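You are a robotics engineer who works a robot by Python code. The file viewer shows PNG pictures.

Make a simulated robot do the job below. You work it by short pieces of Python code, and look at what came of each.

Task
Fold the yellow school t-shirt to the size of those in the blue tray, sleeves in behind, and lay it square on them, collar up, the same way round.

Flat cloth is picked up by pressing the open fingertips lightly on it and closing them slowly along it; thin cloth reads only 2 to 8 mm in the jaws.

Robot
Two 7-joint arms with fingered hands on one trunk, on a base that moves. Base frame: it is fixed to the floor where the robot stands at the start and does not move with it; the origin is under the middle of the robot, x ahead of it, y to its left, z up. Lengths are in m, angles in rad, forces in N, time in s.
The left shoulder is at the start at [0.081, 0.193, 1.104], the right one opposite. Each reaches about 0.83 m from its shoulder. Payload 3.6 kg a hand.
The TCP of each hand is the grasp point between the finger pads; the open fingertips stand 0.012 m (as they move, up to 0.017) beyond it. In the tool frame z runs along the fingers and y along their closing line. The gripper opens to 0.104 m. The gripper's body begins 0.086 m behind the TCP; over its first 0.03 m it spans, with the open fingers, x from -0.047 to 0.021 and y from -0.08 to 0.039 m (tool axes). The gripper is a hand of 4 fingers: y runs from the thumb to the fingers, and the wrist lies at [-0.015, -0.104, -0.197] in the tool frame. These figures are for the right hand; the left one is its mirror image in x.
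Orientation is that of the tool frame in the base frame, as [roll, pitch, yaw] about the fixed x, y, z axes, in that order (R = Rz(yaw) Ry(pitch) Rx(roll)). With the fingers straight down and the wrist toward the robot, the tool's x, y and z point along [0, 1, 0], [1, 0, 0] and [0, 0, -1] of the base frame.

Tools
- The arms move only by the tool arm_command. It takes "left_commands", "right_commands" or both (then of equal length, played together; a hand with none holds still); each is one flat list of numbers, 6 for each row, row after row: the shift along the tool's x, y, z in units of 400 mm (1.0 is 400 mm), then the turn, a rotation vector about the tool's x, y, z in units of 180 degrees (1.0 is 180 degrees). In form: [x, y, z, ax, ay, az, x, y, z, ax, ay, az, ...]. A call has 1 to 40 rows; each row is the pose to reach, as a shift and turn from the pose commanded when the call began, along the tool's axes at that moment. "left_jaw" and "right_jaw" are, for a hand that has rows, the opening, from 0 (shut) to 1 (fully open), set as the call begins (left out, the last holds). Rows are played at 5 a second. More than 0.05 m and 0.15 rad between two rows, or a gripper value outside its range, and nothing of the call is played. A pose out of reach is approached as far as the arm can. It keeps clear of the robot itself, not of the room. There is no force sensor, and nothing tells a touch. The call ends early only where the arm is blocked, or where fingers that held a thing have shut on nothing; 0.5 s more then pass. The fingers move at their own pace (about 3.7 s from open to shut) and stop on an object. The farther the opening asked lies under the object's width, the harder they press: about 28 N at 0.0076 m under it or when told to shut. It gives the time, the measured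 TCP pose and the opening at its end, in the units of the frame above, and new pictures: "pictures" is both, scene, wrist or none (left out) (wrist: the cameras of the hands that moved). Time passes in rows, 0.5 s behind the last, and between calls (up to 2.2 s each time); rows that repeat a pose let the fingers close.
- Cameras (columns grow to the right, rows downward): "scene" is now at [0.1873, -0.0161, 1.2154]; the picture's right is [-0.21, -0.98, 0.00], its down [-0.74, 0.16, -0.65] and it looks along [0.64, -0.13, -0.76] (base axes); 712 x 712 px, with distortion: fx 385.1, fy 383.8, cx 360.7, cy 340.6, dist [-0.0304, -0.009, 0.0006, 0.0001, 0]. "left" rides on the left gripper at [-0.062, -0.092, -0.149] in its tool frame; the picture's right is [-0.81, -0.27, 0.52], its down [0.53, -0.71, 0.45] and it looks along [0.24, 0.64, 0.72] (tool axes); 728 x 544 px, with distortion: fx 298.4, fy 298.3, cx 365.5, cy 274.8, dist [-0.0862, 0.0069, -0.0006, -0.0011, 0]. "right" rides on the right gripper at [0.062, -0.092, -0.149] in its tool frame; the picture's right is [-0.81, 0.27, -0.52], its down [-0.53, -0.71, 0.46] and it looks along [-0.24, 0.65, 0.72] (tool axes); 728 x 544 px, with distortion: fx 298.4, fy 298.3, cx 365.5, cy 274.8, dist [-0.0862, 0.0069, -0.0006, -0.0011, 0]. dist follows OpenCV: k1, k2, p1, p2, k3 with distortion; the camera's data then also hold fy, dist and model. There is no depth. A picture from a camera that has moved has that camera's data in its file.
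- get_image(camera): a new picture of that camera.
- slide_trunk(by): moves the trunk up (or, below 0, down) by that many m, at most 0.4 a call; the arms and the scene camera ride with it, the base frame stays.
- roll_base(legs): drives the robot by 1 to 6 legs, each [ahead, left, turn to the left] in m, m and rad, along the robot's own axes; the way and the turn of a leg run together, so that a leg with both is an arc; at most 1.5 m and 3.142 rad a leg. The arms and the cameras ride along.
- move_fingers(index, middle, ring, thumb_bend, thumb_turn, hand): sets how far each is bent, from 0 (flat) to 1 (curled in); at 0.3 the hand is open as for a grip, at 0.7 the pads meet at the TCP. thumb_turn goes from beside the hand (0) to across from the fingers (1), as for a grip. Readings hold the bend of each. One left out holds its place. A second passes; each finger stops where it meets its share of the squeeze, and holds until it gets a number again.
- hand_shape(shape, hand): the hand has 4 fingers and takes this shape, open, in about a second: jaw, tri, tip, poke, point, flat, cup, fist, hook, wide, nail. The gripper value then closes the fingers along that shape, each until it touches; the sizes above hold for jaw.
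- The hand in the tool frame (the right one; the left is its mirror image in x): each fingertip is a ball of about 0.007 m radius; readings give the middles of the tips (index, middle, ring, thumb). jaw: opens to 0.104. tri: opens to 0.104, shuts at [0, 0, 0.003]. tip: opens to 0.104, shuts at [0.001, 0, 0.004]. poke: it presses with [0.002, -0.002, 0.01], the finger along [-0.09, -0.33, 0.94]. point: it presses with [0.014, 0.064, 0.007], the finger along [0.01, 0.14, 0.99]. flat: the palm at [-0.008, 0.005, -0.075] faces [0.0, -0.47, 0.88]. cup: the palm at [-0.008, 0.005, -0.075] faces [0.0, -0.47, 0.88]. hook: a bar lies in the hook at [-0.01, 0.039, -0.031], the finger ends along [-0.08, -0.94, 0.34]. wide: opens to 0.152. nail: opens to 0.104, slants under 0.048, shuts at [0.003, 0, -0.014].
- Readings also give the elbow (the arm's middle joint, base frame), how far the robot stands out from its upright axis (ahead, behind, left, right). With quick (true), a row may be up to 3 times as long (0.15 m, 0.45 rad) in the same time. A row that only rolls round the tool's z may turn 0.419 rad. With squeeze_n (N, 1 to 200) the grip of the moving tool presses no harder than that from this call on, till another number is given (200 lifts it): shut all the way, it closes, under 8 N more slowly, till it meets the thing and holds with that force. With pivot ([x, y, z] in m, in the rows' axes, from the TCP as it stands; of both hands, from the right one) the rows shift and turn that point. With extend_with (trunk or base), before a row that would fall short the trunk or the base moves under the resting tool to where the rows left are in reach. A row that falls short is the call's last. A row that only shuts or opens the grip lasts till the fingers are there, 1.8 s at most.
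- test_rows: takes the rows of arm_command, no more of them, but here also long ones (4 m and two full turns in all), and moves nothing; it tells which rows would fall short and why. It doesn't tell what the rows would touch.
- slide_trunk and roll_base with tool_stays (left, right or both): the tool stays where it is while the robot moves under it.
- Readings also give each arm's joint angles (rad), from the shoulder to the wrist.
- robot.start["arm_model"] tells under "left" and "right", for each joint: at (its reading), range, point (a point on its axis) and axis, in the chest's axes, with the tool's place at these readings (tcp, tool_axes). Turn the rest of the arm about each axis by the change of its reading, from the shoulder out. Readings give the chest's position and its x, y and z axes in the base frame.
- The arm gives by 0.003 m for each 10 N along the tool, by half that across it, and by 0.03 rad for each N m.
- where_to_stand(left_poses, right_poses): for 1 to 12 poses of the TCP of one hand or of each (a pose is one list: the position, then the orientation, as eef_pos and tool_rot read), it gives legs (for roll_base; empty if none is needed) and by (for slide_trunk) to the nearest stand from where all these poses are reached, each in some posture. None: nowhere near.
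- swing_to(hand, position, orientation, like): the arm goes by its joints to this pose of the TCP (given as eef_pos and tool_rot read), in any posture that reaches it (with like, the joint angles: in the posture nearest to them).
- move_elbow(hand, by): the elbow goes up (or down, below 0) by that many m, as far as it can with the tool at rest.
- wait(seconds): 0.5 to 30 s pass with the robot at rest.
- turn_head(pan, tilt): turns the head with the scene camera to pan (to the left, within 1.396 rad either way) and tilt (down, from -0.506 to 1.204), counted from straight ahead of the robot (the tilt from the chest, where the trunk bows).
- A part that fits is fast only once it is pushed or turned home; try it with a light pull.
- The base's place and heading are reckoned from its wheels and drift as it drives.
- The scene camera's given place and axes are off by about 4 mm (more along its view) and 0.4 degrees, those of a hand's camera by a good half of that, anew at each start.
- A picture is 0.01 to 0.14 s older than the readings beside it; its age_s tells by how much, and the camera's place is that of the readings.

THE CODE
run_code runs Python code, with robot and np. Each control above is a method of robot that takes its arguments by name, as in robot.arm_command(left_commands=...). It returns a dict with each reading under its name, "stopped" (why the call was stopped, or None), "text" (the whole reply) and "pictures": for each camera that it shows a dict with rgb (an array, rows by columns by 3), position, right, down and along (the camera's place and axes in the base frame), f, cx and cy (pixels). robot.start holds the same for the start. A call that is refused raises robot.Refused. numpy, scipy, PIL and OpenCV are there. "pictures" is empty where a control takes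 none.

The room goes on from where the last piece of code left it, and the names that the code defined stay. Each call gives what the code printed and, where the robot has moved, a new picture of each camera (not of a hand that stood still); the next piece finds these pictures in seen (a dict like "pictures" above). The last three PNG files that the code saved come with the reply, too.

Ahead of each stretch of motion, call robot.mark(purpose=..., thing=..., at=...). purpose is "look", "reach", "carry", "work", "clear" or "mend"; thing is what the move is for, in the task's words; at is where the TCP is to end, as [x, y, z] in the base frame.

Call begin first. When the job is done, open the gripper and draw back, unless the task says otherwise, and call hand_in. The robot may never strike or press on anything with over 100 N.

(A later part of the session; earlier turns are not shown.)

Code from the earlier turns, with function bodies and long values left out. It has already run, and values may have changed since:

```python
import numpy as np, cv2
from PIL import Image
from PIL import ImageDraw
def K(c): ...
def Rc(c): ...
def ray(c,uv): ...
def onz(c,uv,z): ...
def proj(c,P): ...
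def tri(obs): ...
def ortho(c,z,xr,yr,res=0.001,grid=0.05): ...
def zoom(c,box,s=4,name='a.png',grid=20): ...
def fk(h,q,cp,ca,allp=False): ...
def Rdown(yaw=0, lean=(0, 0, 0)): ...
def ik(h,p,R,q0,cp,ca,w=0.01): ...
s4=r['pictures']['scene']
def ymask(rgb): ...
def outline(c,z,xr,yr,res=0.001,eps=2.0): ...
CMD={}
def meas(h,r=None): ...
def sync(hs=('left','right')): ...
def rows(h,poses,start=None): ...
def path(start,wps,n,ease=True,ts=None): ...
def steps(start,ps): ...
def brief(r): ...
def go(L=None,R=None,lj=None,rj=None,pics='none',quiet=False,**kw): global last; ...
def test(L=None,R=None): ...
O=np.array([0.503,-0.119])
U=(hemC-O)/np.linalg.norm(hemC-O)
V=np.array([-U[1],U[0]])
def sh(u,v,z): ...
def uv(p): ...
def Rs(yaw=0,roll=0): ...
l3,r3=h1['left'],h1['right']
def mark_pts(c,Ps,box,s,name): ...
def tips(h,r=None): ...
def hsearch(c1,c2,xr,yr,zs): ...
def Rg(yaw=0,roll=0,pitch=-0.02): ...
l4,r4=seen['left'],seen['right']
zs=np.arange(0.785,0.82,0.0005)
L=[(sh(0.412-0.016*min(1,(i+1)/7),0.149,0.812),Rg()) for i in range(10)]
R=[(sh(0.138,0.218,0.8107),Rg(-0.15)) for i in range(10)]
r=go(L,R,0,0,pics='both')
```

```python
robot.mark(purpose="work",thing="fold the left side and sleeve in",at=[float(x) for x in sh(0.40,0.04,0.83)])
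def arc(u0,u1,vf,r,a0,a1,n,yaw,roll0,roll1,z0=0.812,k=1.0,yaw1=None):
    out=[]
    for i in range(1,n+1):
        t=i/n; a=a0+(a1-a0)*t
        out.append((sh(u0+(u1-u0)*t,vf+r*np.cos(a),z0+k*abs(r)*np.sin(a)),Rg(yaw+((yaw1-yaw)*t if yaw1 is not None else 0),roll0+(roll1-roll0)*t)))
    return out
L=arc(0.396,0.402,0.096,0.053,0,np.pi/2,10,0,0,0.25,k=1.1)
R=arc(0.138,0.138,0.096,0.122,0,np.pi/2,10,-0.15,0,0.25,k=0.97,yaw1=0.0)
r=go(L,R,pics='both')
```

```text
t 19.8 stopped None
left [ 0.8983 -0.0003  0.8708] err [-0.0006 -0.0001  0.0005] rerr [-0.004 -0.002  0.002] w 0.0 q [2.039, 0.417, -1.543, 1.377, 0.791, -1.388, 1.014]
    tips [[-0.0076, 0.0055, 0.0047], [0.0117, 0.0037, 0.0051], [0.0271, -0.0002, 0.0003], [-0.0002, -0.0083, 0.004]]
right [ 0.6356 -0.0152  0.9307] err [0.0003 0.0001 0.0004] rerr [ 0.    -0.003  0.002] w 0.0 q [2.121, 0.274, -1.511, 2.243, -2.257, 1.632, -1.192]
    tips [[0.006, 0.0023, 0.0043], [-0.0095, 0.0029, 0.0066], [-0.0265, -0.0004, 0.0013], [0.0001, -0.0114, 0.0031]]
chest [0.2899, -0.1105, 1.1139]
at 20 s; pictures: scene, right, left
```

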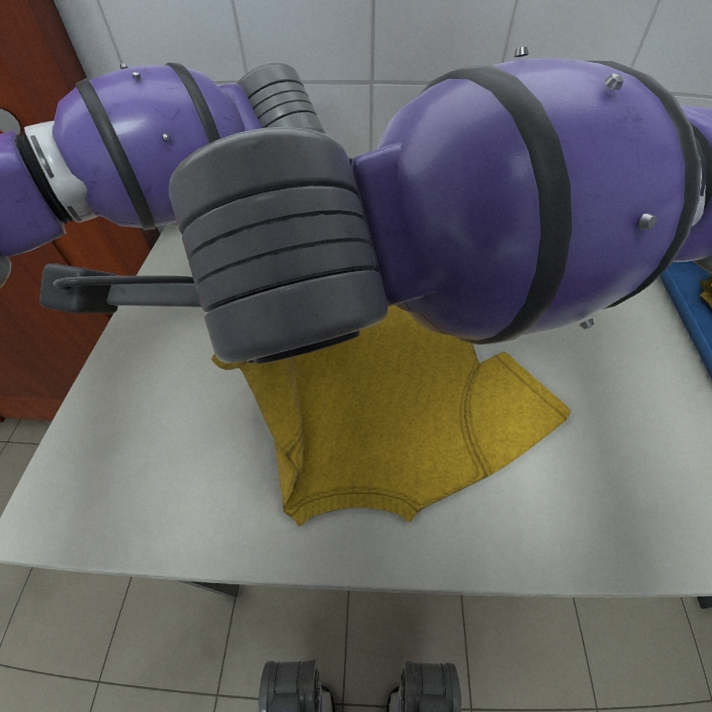

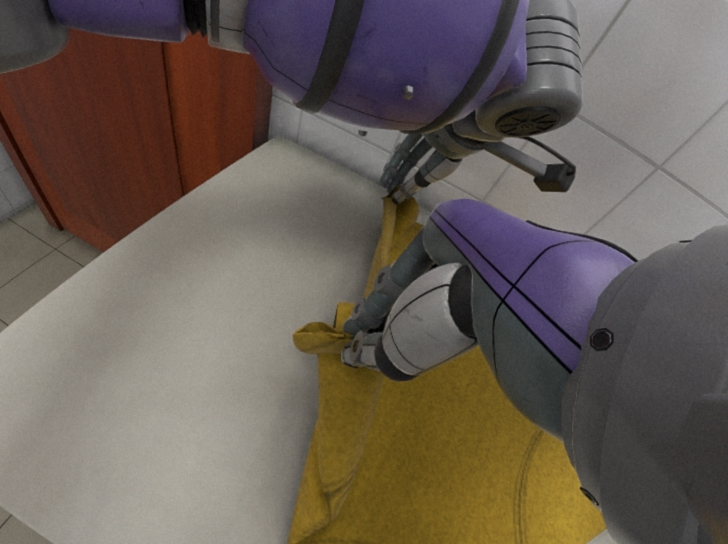

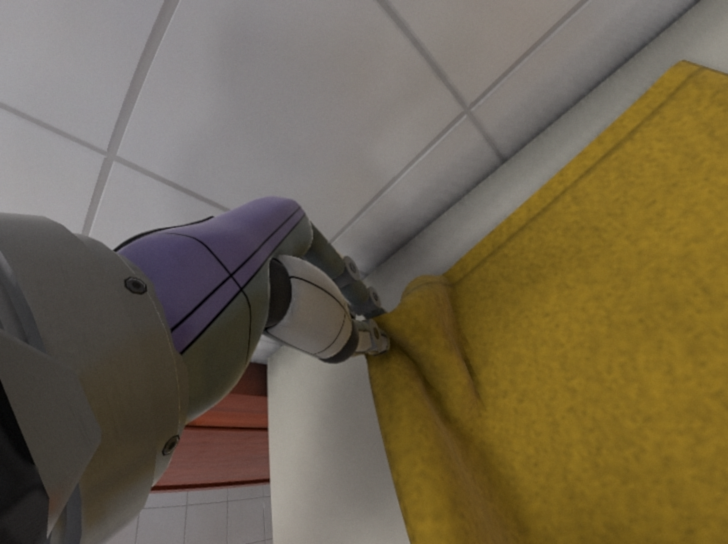

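```python
robot.mark(purpose="work",thing="fold the left side and sleeve in",at=[float(x) for x in sh(0.41,0.04,0.828)])
L=arc(0.402,0.412,0.096,0.058,np.pi/2,np.pi-0.28,10,0,0.25,0.7,k=1.0)
R=arc(0.138,0.138,0.096,0.122,np.pi/2,np.pi-0.22,10,0,0.25,0.6,k=0.97)
test(L,R)
r=go(L,R,pics='both')
ortho(r['pictures']['scene'],0.804,(0.4,1.05),(-0.45,0.25)).save('a.png')
```

```text
every row is in reach
left fingertips at the last pose, as now bent (base frame): [[0.918, -0.057, 0.82], [0.914, -0.043, 0.832], [0.91, -0.034, 0.845], [0.904, -0.053, 0.825]]
right fingertips at the last pose, as now bent (base frame): [[0.644, -0.126, 0.838], [0.645, -0.138, 0.827], [0.643, -0.155, 0.822], [0.63, -0.132, 0.834]]
t 22.3 stopped None
left [ 0.9119 -0.0553  0.8283] err [-0.0001 -0.      0.0003] rerr [ 0.003 -0.004 -0.001] w 0.0 q [1.979, -0.089, -1.74, 0.787, 0.637, -1.491, 0.85]
    tips [[-0.0076, 0.0055, 0.0047], [0.0118, 0.0014, 0.004], [0.0271, -0.0002, 0.0003], [-0.0002, -0.0083, 0.004]]
right [ 0.6421 -0.134   0.838 ] err [0.     0.0001 0.0002] rerr [-0.002 -0.005  0.001] w 0.0 q [1.726, 0.972, -1.611, 2.435, -2.742, 0.958, -1.25]
    tips [[0.006, 0.0023, 0.0043], [-0.0117, 0.0028, 0.0056], [-0.0265, -0.0004, 0.0013], [0.0001, -0.0114, 0.0031]]
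chest [0.2898, -0.1105, 1.114]
at 22 s; pictures: scene, right, left, a.png
```

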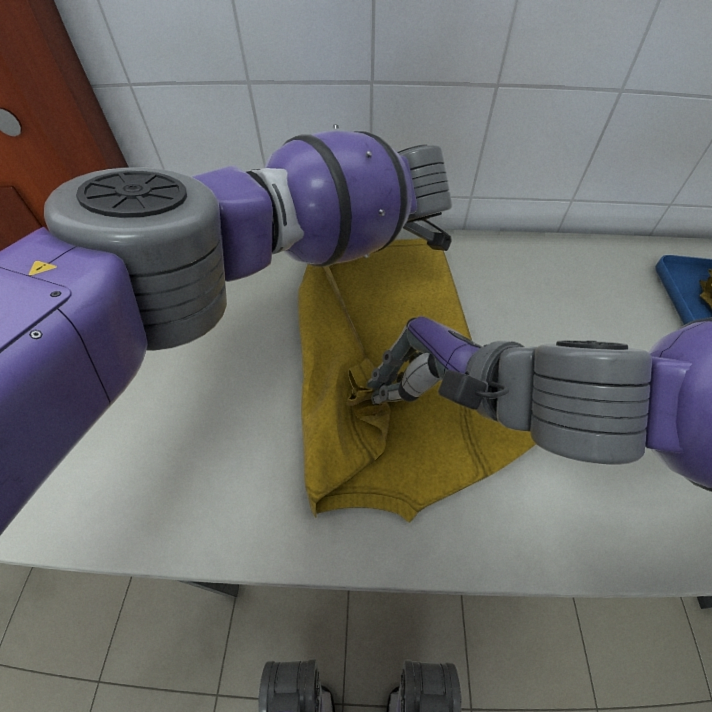

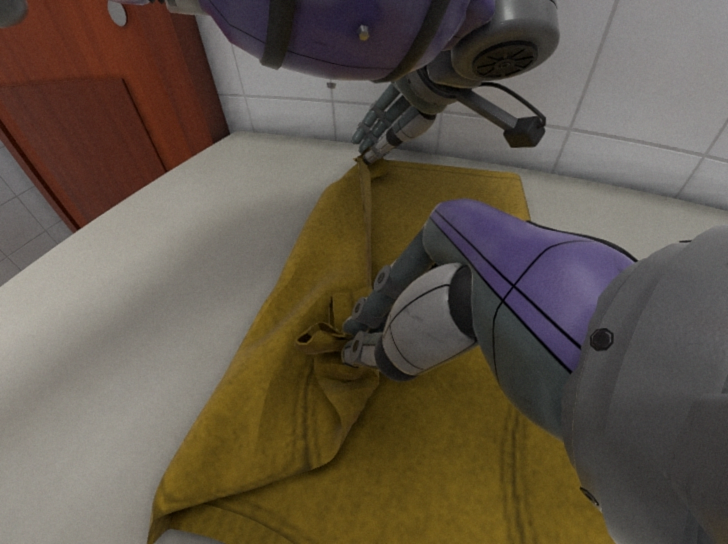

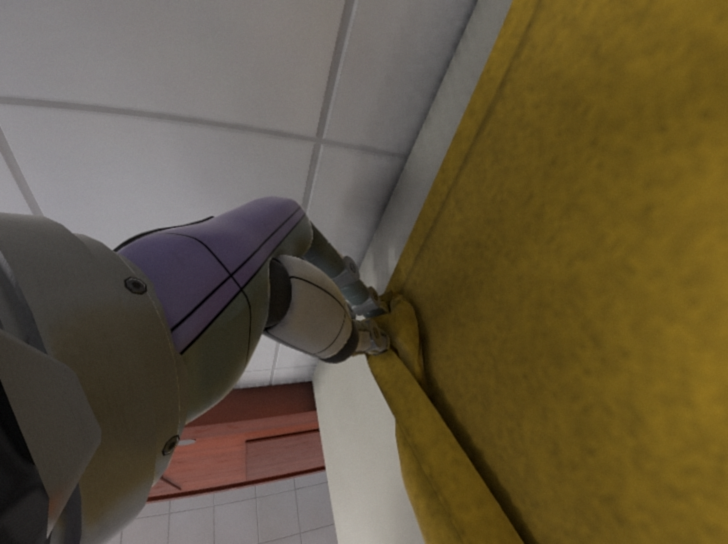

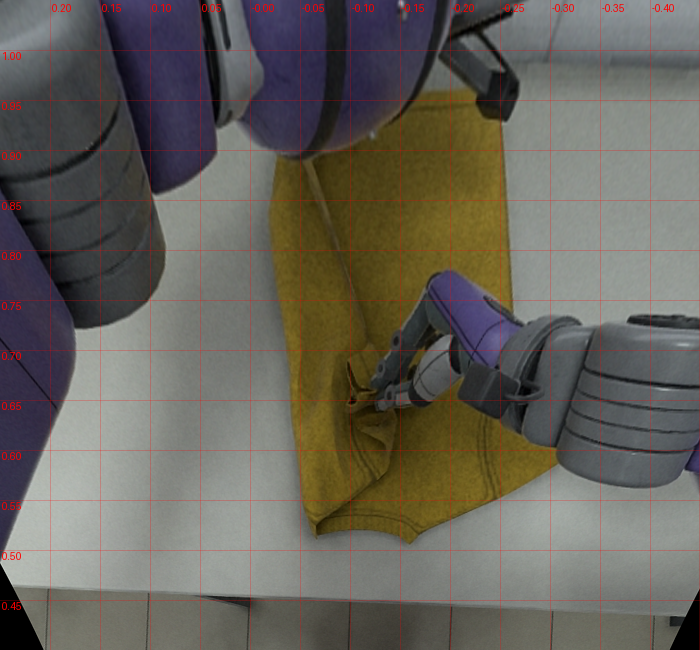

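```python
p=r['pictures']
zoom(p['right'],(280,120,440,260),6,'a.png',0); zoom(p['left'],(330,230,520,480),4,'b.png',0); zoom(p['scene'],(280,250,440,540),4,'c.png',0)
```

```text
at 22 s; pictures: a.png, b.png, c.png
```

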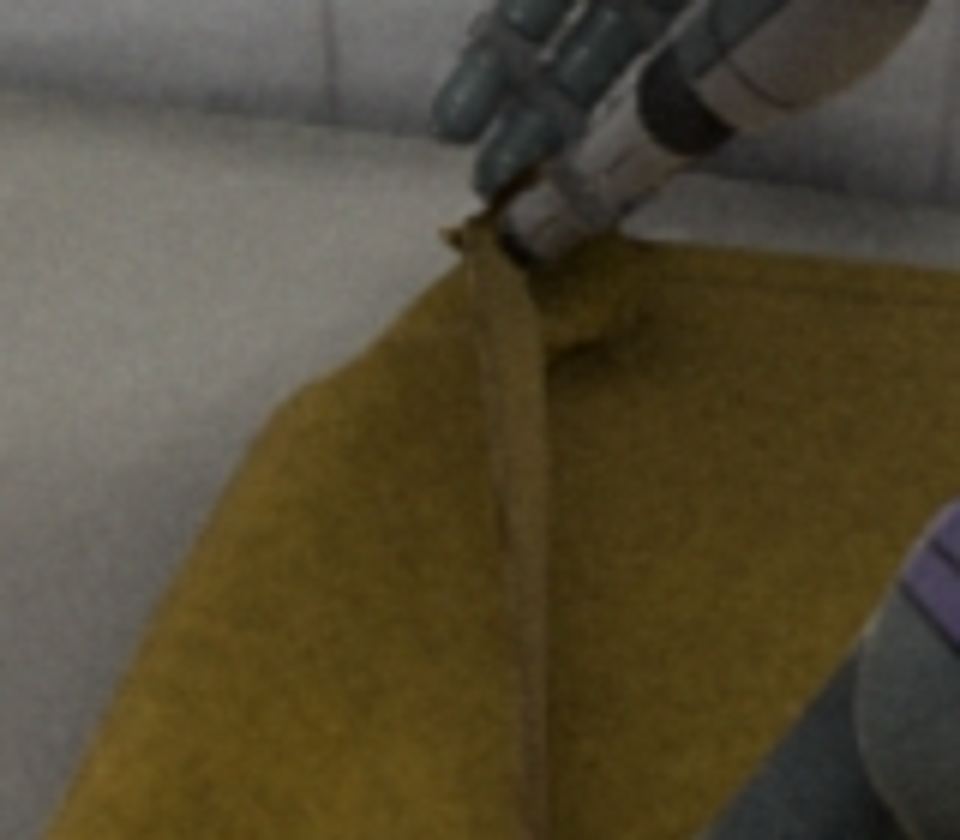

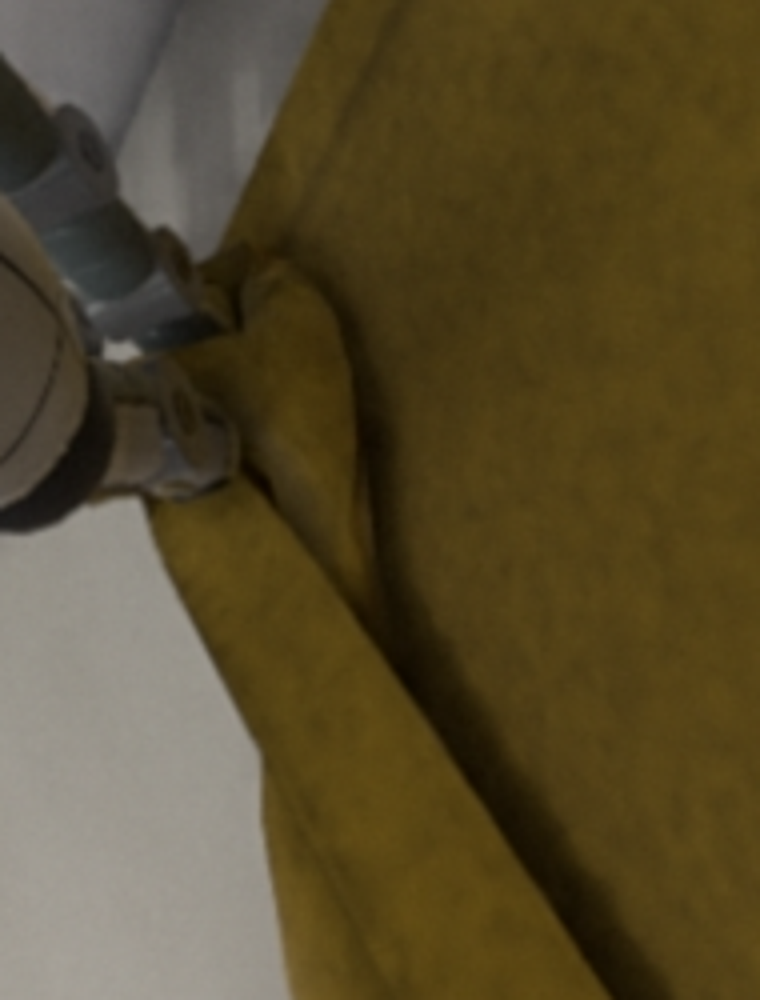

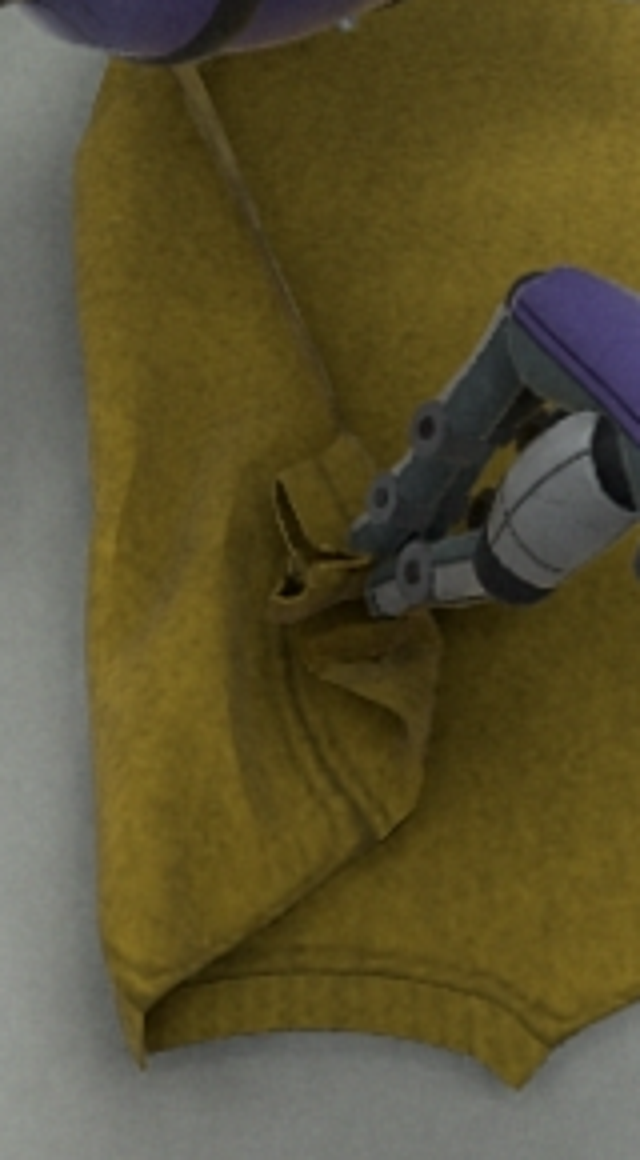

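```python
robot.mark(purpose="work",thing="set the left fold to the stack's width",at=[float(x) for x in sh(0.415,0.072,0.84)])
L=path(CMD['left'],[(sh(0.414,0.058,0.842),Rg(0,0.72)),(sh(0.416,0.074,0.843),Rg(0,0.75))],8)
R=path(CMD['right'],[(sh(0.138,0.0,0.858),Rg(0,0.65)),(sh(0.138,0.027,0.858),Rg(0,0.7))],8)
r=go(L,R,pics='both')
def orthoUV(c,z,ur=(-0.06,0.52),vr=(-0.3,0.3),res=0.0007,name='a.png',grid=0.05):
    us=np.arange(ur[1],ur[0],-res); vs=np.arange(vr[1],vr[0],-res)
    A,B=np.meshgrid(us,vs,indexing='ij')
    P=O+A.reshape(-1,1)*U+B.reshape(-1,1)*V
    q=proj(c,np.c_[P,np.full(len(P),z)]).reshape(A.shape+(2,)).astype(np.float32)
    im=cv2.remap(c['rgb'],q[...,0],q[...,1],cv2.INTER_CUBIC)
    im=Image.fromarray(np.clip((im/255.)**0.8*270,0,255).astype(np.uint8)); d=ImageDraw.Draw(im,'RGBA')
    for x in np.arange(np.ceil(ur[0]/grid)*grid,ur[1],grid):
        k=(ur[1]-x)/res; d.line([(0,k),(im.width,k)],fill=(255,0,0,50)); d.text((2,k),'%.2f'%x,fill=(255,0,0,255))
    for y in np.arange(np.ceil(vr[0]/grid)*grid,vr[1],grid):
        k=(vr[1]-y)/res; d.line([(k,0),(k,im.height)],fill=(255,0,0,50)); d.text((k+2,2),'%.2f'%y,fill=(255,0,0,255))
    im.save(name)
orthoUV(r['pictures']['scene'],0.808); orthoUV(r['pictures']['right'],0.808,name='b.png')
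```

```text
t 24.3 stopped None
left [ 0.9143 -0.0216  0.8433] err [ 0.0002 -0.0003  0.0003] rerr [-0.003 -0.005 -0.   ] w 0.0 q [1.963, 0.012, -1.649, 0.899, 0.532, -1.557, 0.791]
    tips [[-0.0076, 0.0055, 0.0047], [0.0118, 0.0014, 0.004], [0.0271, -0.0002, 0.0003], [-0.0002, -0.0083, 0.004]]
right [ 0.6395 -0.0832  0.8586] err [0.0003 0.001  0.0006] rerr [ 0.001 -0.     0.002] w 0.0 q [1.693, 0.833, -1.553, 2.421, -2.772, 1.014, -1.148]
    tips [[0.006, 0.0023, 0.0043], [-0.0117, 0.0028, 0.0056], [-0.0265, -0.0004, 0.0013], [0.0001, -0.0114, 0.0031]]
chest [0.2898, -0.1103, 1.1146]
at 24 s; pictures: scene, right, left, a.png, b.png
```

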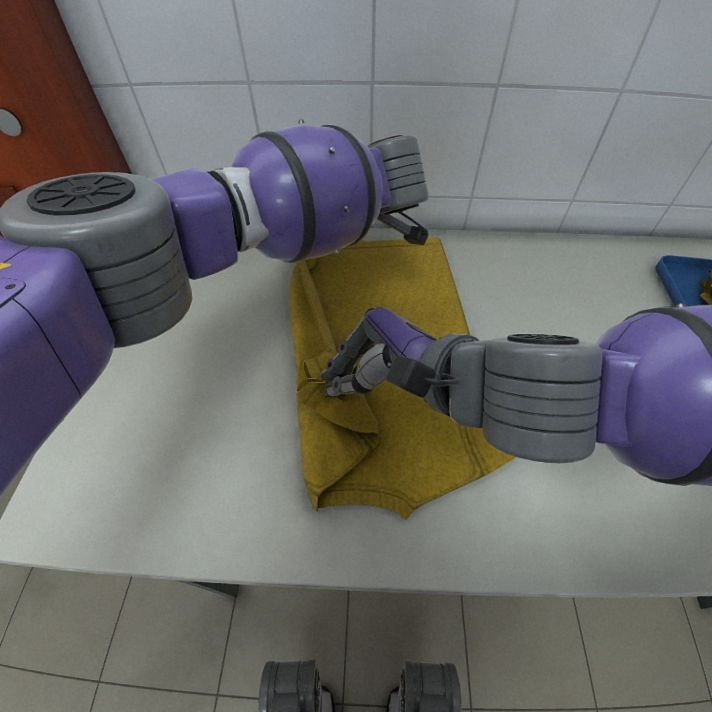

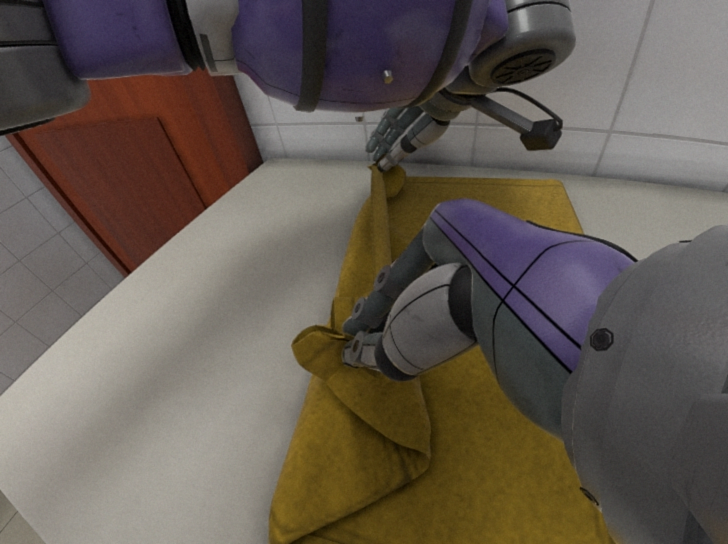

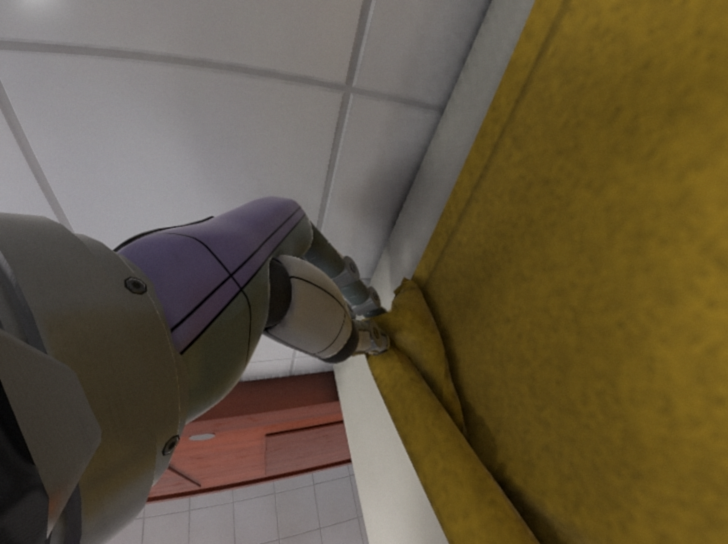

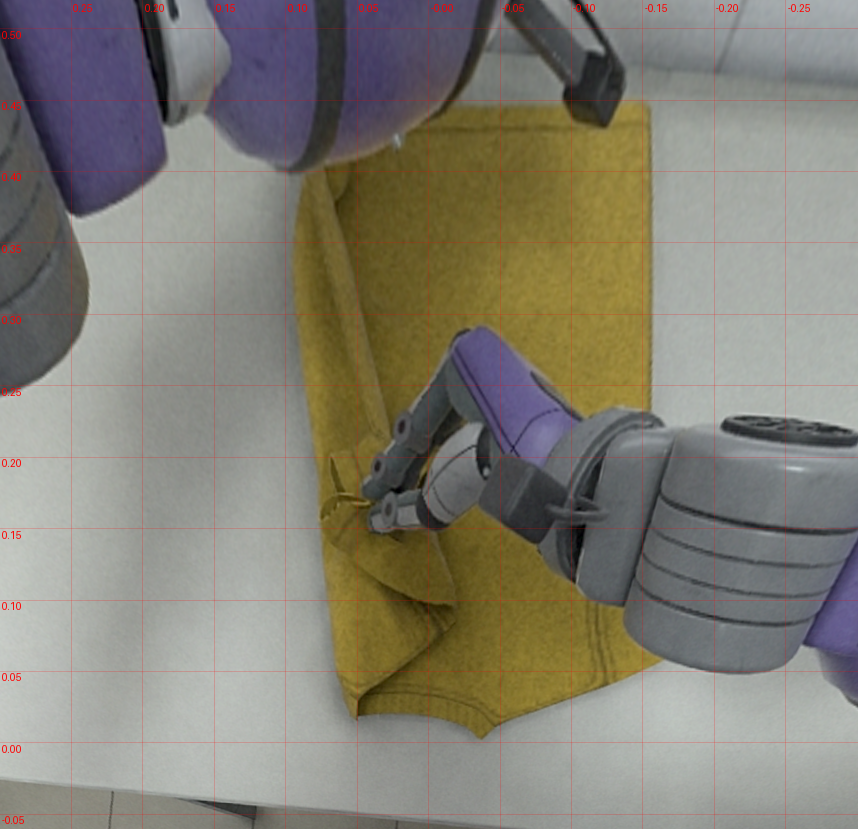

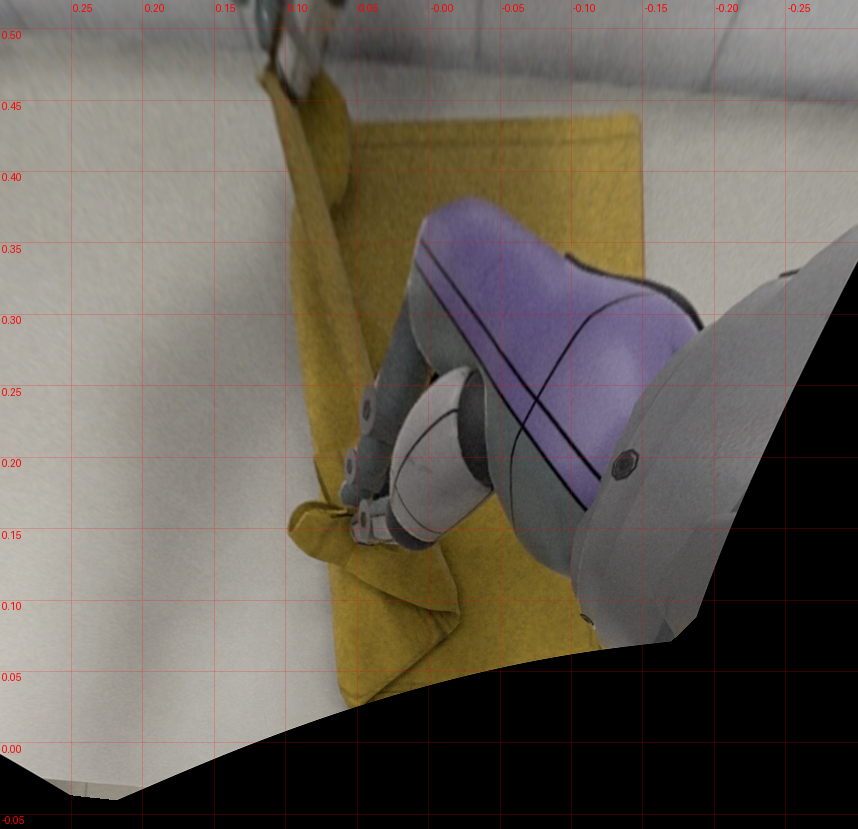

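```python
robot.mark(purpose="mend",thing="unroll the left fold, which lies too far in",at=[float(x) for x in sh(0.13,0.205,0.86)])
L=path(CMD['left'],[(sh(0.403,0.105,0.856),Rg(0,0.45)),(sh(0.394,0.14,0.838),Rg(0,0.15))],12)
R=path(CMD['right'],[(sh(0.134,0.09,0.90),Rg(0,0.5)),(sh(0.131,0.16,0.893),Rg(0,0.28)),(sh(0.13,0.205,0.862),Rg(0,0.15))],12)
print(steps(CMD['left'],L),steps(CMD['right'],R)); test(L,R)
r=go(L,R,pics='both')
orthoUV(r['pictures']['scene'],0.803); orthoUV(r['pictures']['right'],0.803,name='b.png')
```

```text
(np.float64(0.008), 0.065) (np.float64(0.023), 0.068)
every row is in reach
left fingertips at the last pose, as now bent (base frame): [[0.894, 0.038, 0.832], [0.889, 0.056, 0.836], [0.886, 0.07, 0.841], [0.88, 0.044, 0.834]]
right fingertips at the last pose, as now bent (base frame): [[0.623, 0.1, 0.859], [0.625, 0.084, 0.855], [0.622, 0.067, 0.857], [0.609, 0.093, 0.858]]
t 27.2 stopped None
left [0.8882 0.0432 0.838 ] err [-0.0002 -0.0001  0.    ] rerr [-0.     0.    -0.004] w 0.0 q [1.85, 0.576, -1.356, 1.482, 0.703, -1.321, 0.953]
    tips [[-0.0076, 0.0055, 0.0047], [0.0099, 0.0039, 0.0051], [0.0271, -0.0002, 0.0003], [-0.0011, -0.0078, 0.0042]]
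right [0.6215 0.0933 0.8621] err [0.0004 0.0002 0.0001] rerr [ 0.003  0.003 -0.002] w 0.0 q [1.995, -0.141, -1.637, 1.85, -2.388, 1.676, -1.187]
    tips [[0.006, 0.0023, 0.0043], [-0.0117, 0.0028, 0.0056], [-0.0265, -0.0004, 0.0013], [0.0001, -0.0114, 0.0031]]
chest [0.2898, -0.1106, 1.1142]
at 27 s; pictures: scene, right, left, a.png, b.png
```

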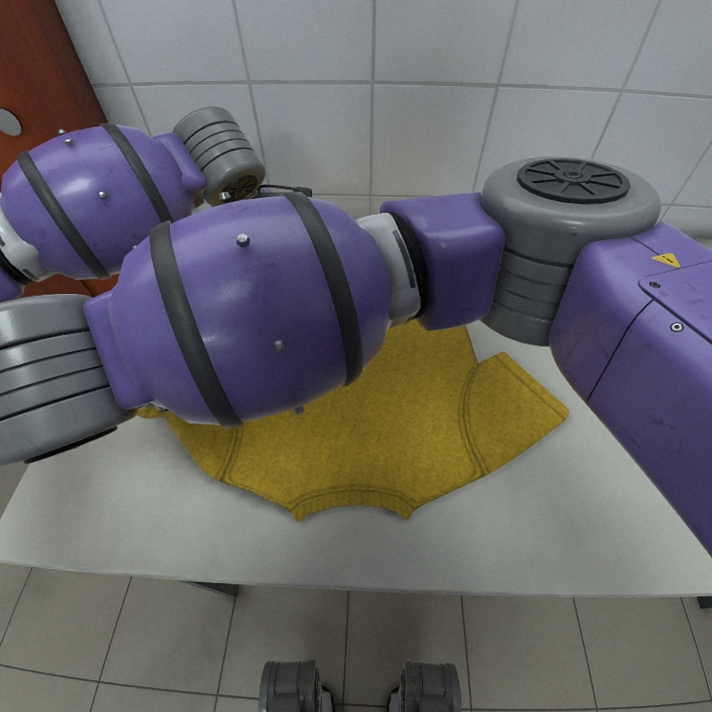

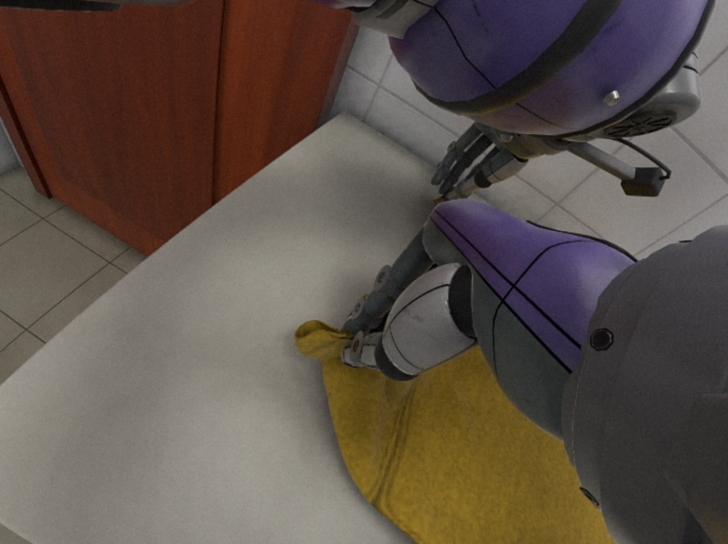

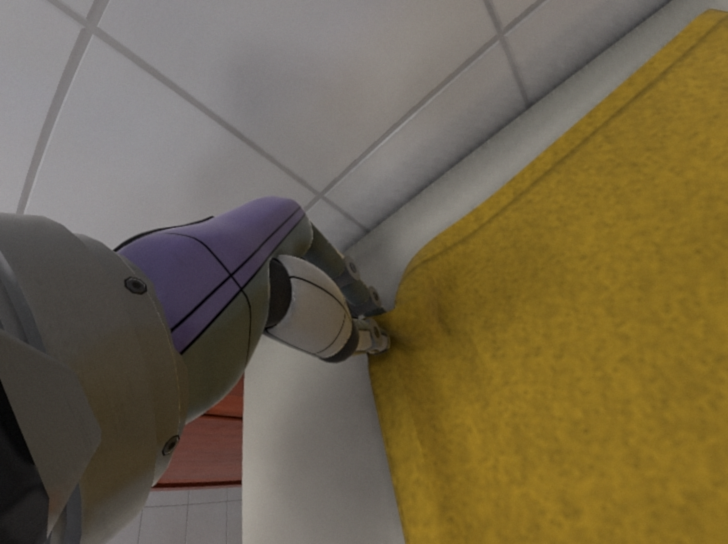

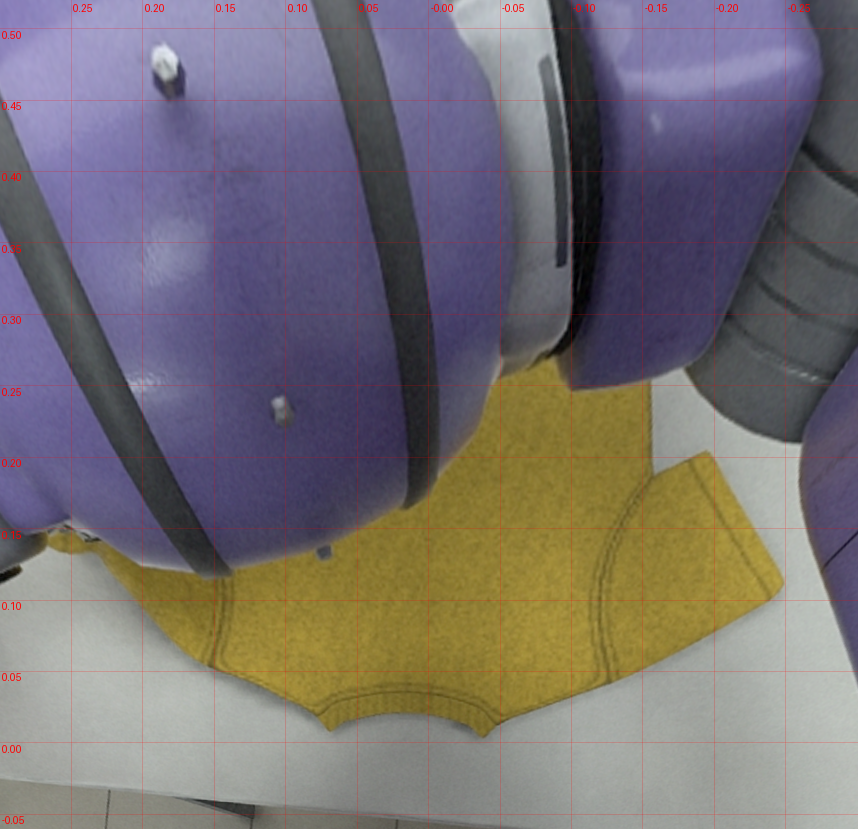

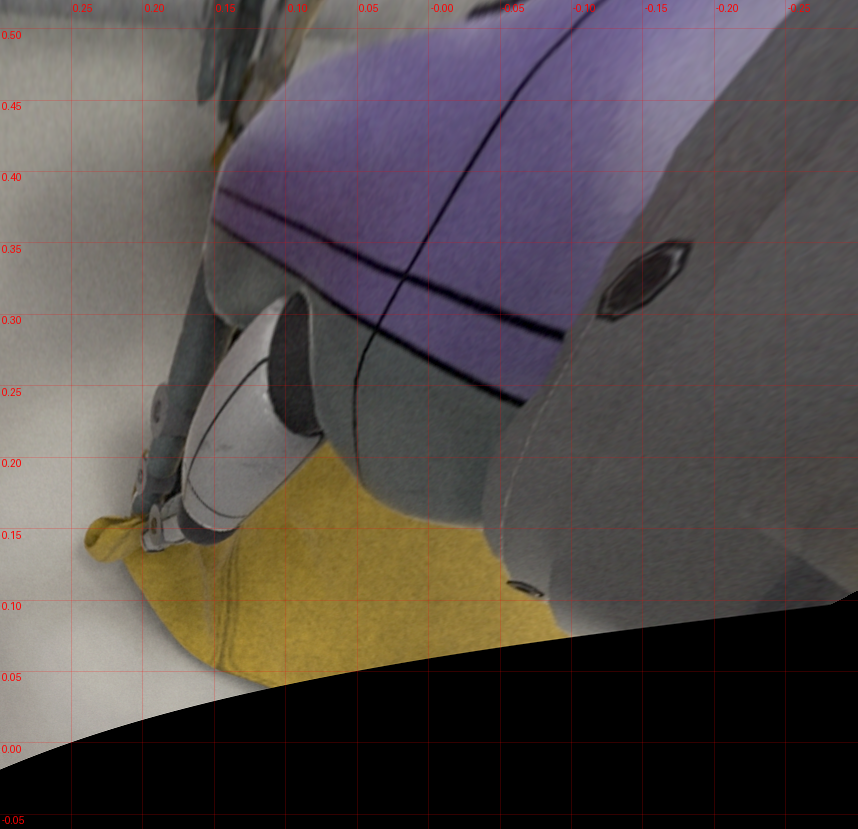

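```python
robot.mark(purpose="work",thing="fold the left side and sleeve in",at=[float(x) for x in sh(0.13,0.04,0.868)])
L=path(CMD['left'],[(sh(0.396,0.112,0.851),Rg(0,0.55)),(sh(0.398,0.078,0.842),Rg(0,0.9))],14)
R=path(CMD['right'],[(sh(0.13,0.155,0.886),Rg(0,0.5)),(sh(0.13,0.10,0.889),Rg(0,0.8)),(sh(0.13,0.04,0.868),Rg(0,1.05))],14)
print(steps(CMD['left'],L),steps(CMD['right'],R))
t=robot.test_rows(left_commands=rows('left',L),right_commands=rows('right',R)); print(t['text'])
if 'every row is in reach' in t['text']:
    r=go(L,R,pics='both')
    orthoUV(r['pictures']['scene'],0.808); orthoUV(r['pictures']['right'],0.808,name='b.png')
```

```text
(np.float64(0.006), 0.07) (np.float64(0.016), 0.084)
every row is in reach
left fingertips at the last pose, as now bent (base frame): [[0.902, -0.018, 0.833], [0.898, -0.008, 0.847], [0.895, -0.001, 0.862], [0.887, -0.016, 0.839]]
right fingertips at the last pose, as now bent (base frame): [[0.632, -0.065, 0.871], [0.633, -0.071, 0.856], [0.631, -0.084, 0.844], [0.618, -0.068, 0.866]]
t 30.5 stopped None
left [ 0.896  -0.0181  0.8425] err [0.0001 0.0003 0.0005] rerr [ 0.    -0.003  0.001] w 0.0 q [1.941, -0.017, -1.7, 0.923, 0.466, -1.665, 0.763]
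    tips [[-0.0076, 0.0055, 0.0047], [0.0099, 0.0039, 0.0051], [0.0271, -0.0002, 0.0003], [-0.0014, -0.0069, 0.004]]
right [ 0.6311 -0.0714  0.8688] err [0.0006 0.0002 0.0008] rerr [ 0.001 -0.002  0.004] w 0.0 q [1.129, 0.867, -1.105, 2.382, -2.855, 0.689, -1.26]
    tips [[0.006, 0.0023, 0.0043], [-0.0117, 0.0028, 0.0056], [-0.0265, -0.0004, 0.0013], [0.0001, -0.0114, 0.0031]]
chest [0.2897, -0.1103, 1.1144]
at 31 s; pictures: scene, right, left, a.png, b.png
```

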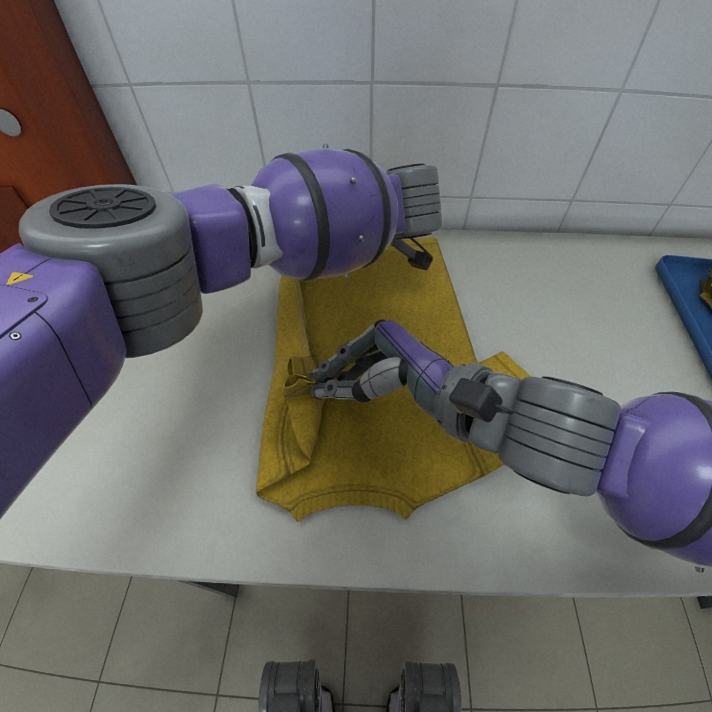

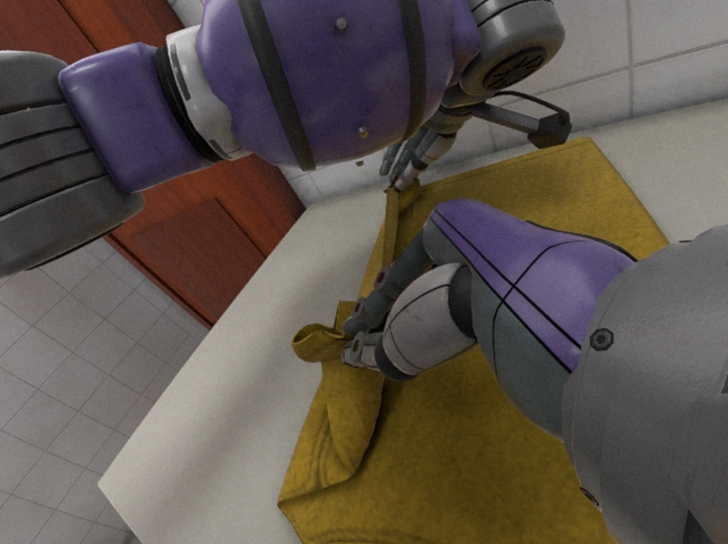

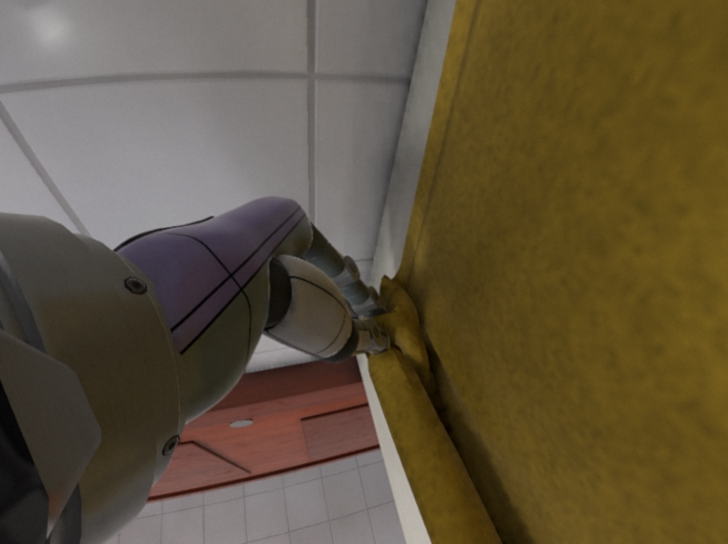

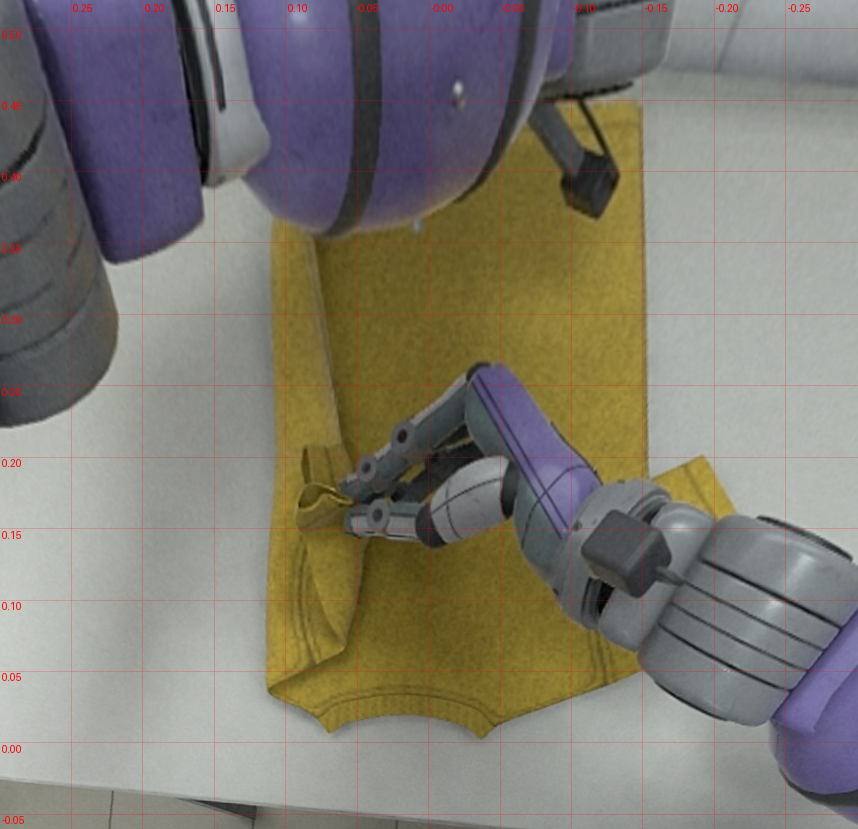

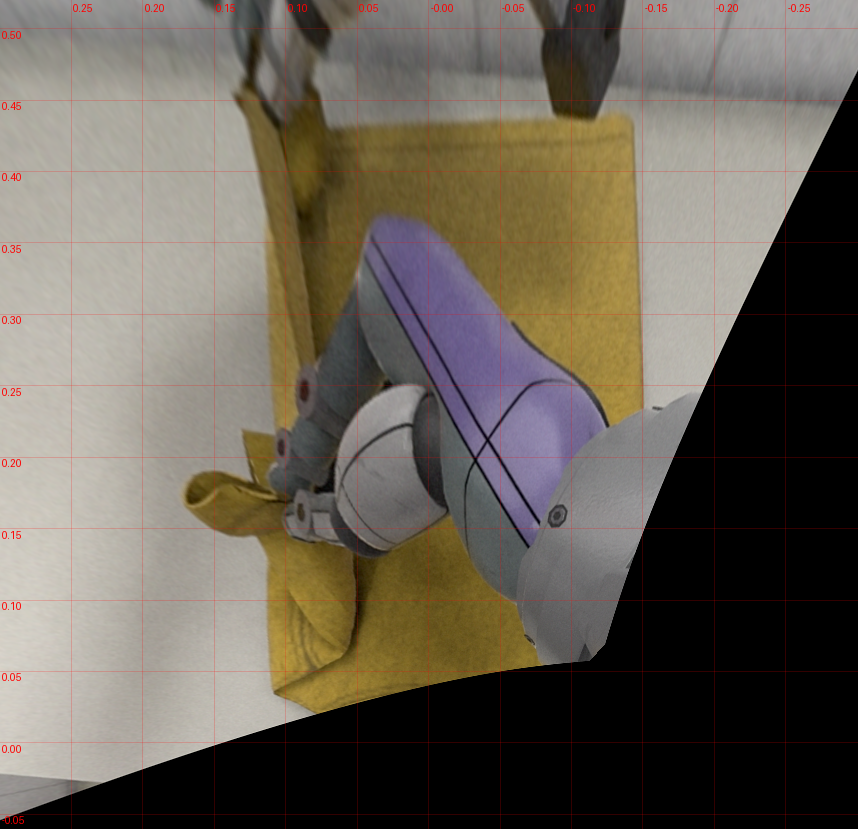

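```python
robot.mark(purpose="work",thing="fold the left side and sleeve in",at=[float(x) for x in sh(0.13,-0.003,0.848)])
L=path(CMD['left'],[(sh(0.402,0.055,0.83),Rg(0,0.92))],6)
R=path(CMD['right'],[(sh(0.131,-0.003,0.848),Rg(0,1.15))],6)
t=robot.test_rows(left_commands=rows('left',L),right_commands=rows('right',R)); print(t['text'])
if 'every row is in reach' in t['text']:
    r=go(L,R,pics='both')
    orthoUV(r['pictures']['scene'],0.808); orthoUV(r['pictures']['right'],0.808,name='b.png')
```

```text
every row is in reach
left fingertips at the last pose, as now bent (base frame): [[0.907, -0.041, 0.821], [0.903, -0.031, 0.835], [0.9, -0.024, 0.851], [0.894, -0.039, 0.827]]
right fingertips at the last pose, as now bent (base frame): [[0.635, -0.108, 0.852], [0.637, -0.113, 0.836], [0.634, -0.124, 0.823], [0.622, -0.111, 0.846]]
t 32.3 stopped None
left [ 0.9012 -0.0411  0.8298] err [ 0.      0.     -0.0002] rerr [ 0.    -0.003  0.001] w 0.0 q [1.906, -0.155, -1.716, 0.702, 0.45, -1.597, 0.733]
    tips [[-0.0076, 0.0055, 0.0047], [0.0099, 0.0039, 0.0051], [0.0271, -0.0002, 0.0003], [-0.0014, -0.0069, 0.004]]
right [ 0.6342 -0.1141  0.848 ] err [0.0002 0.0004 0.    ] rerr [-0.002 -0.002  0.003] w 0.0 q [0.895, 0.981, -0.93, 2.3, -2.752, 0.387, -1.391]
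    tips [[0.006, 0.0023, 0.0043], [-0.0117, 0.0028, 0.0056], [-0.0265, -0.0004, 0.0013], [0.0001, -0.0114, 0.0031]]
chest [0.2898, -0.1103, 1.1147]
at 32 s; pictures: scene, right, left, a.png, b.png
```

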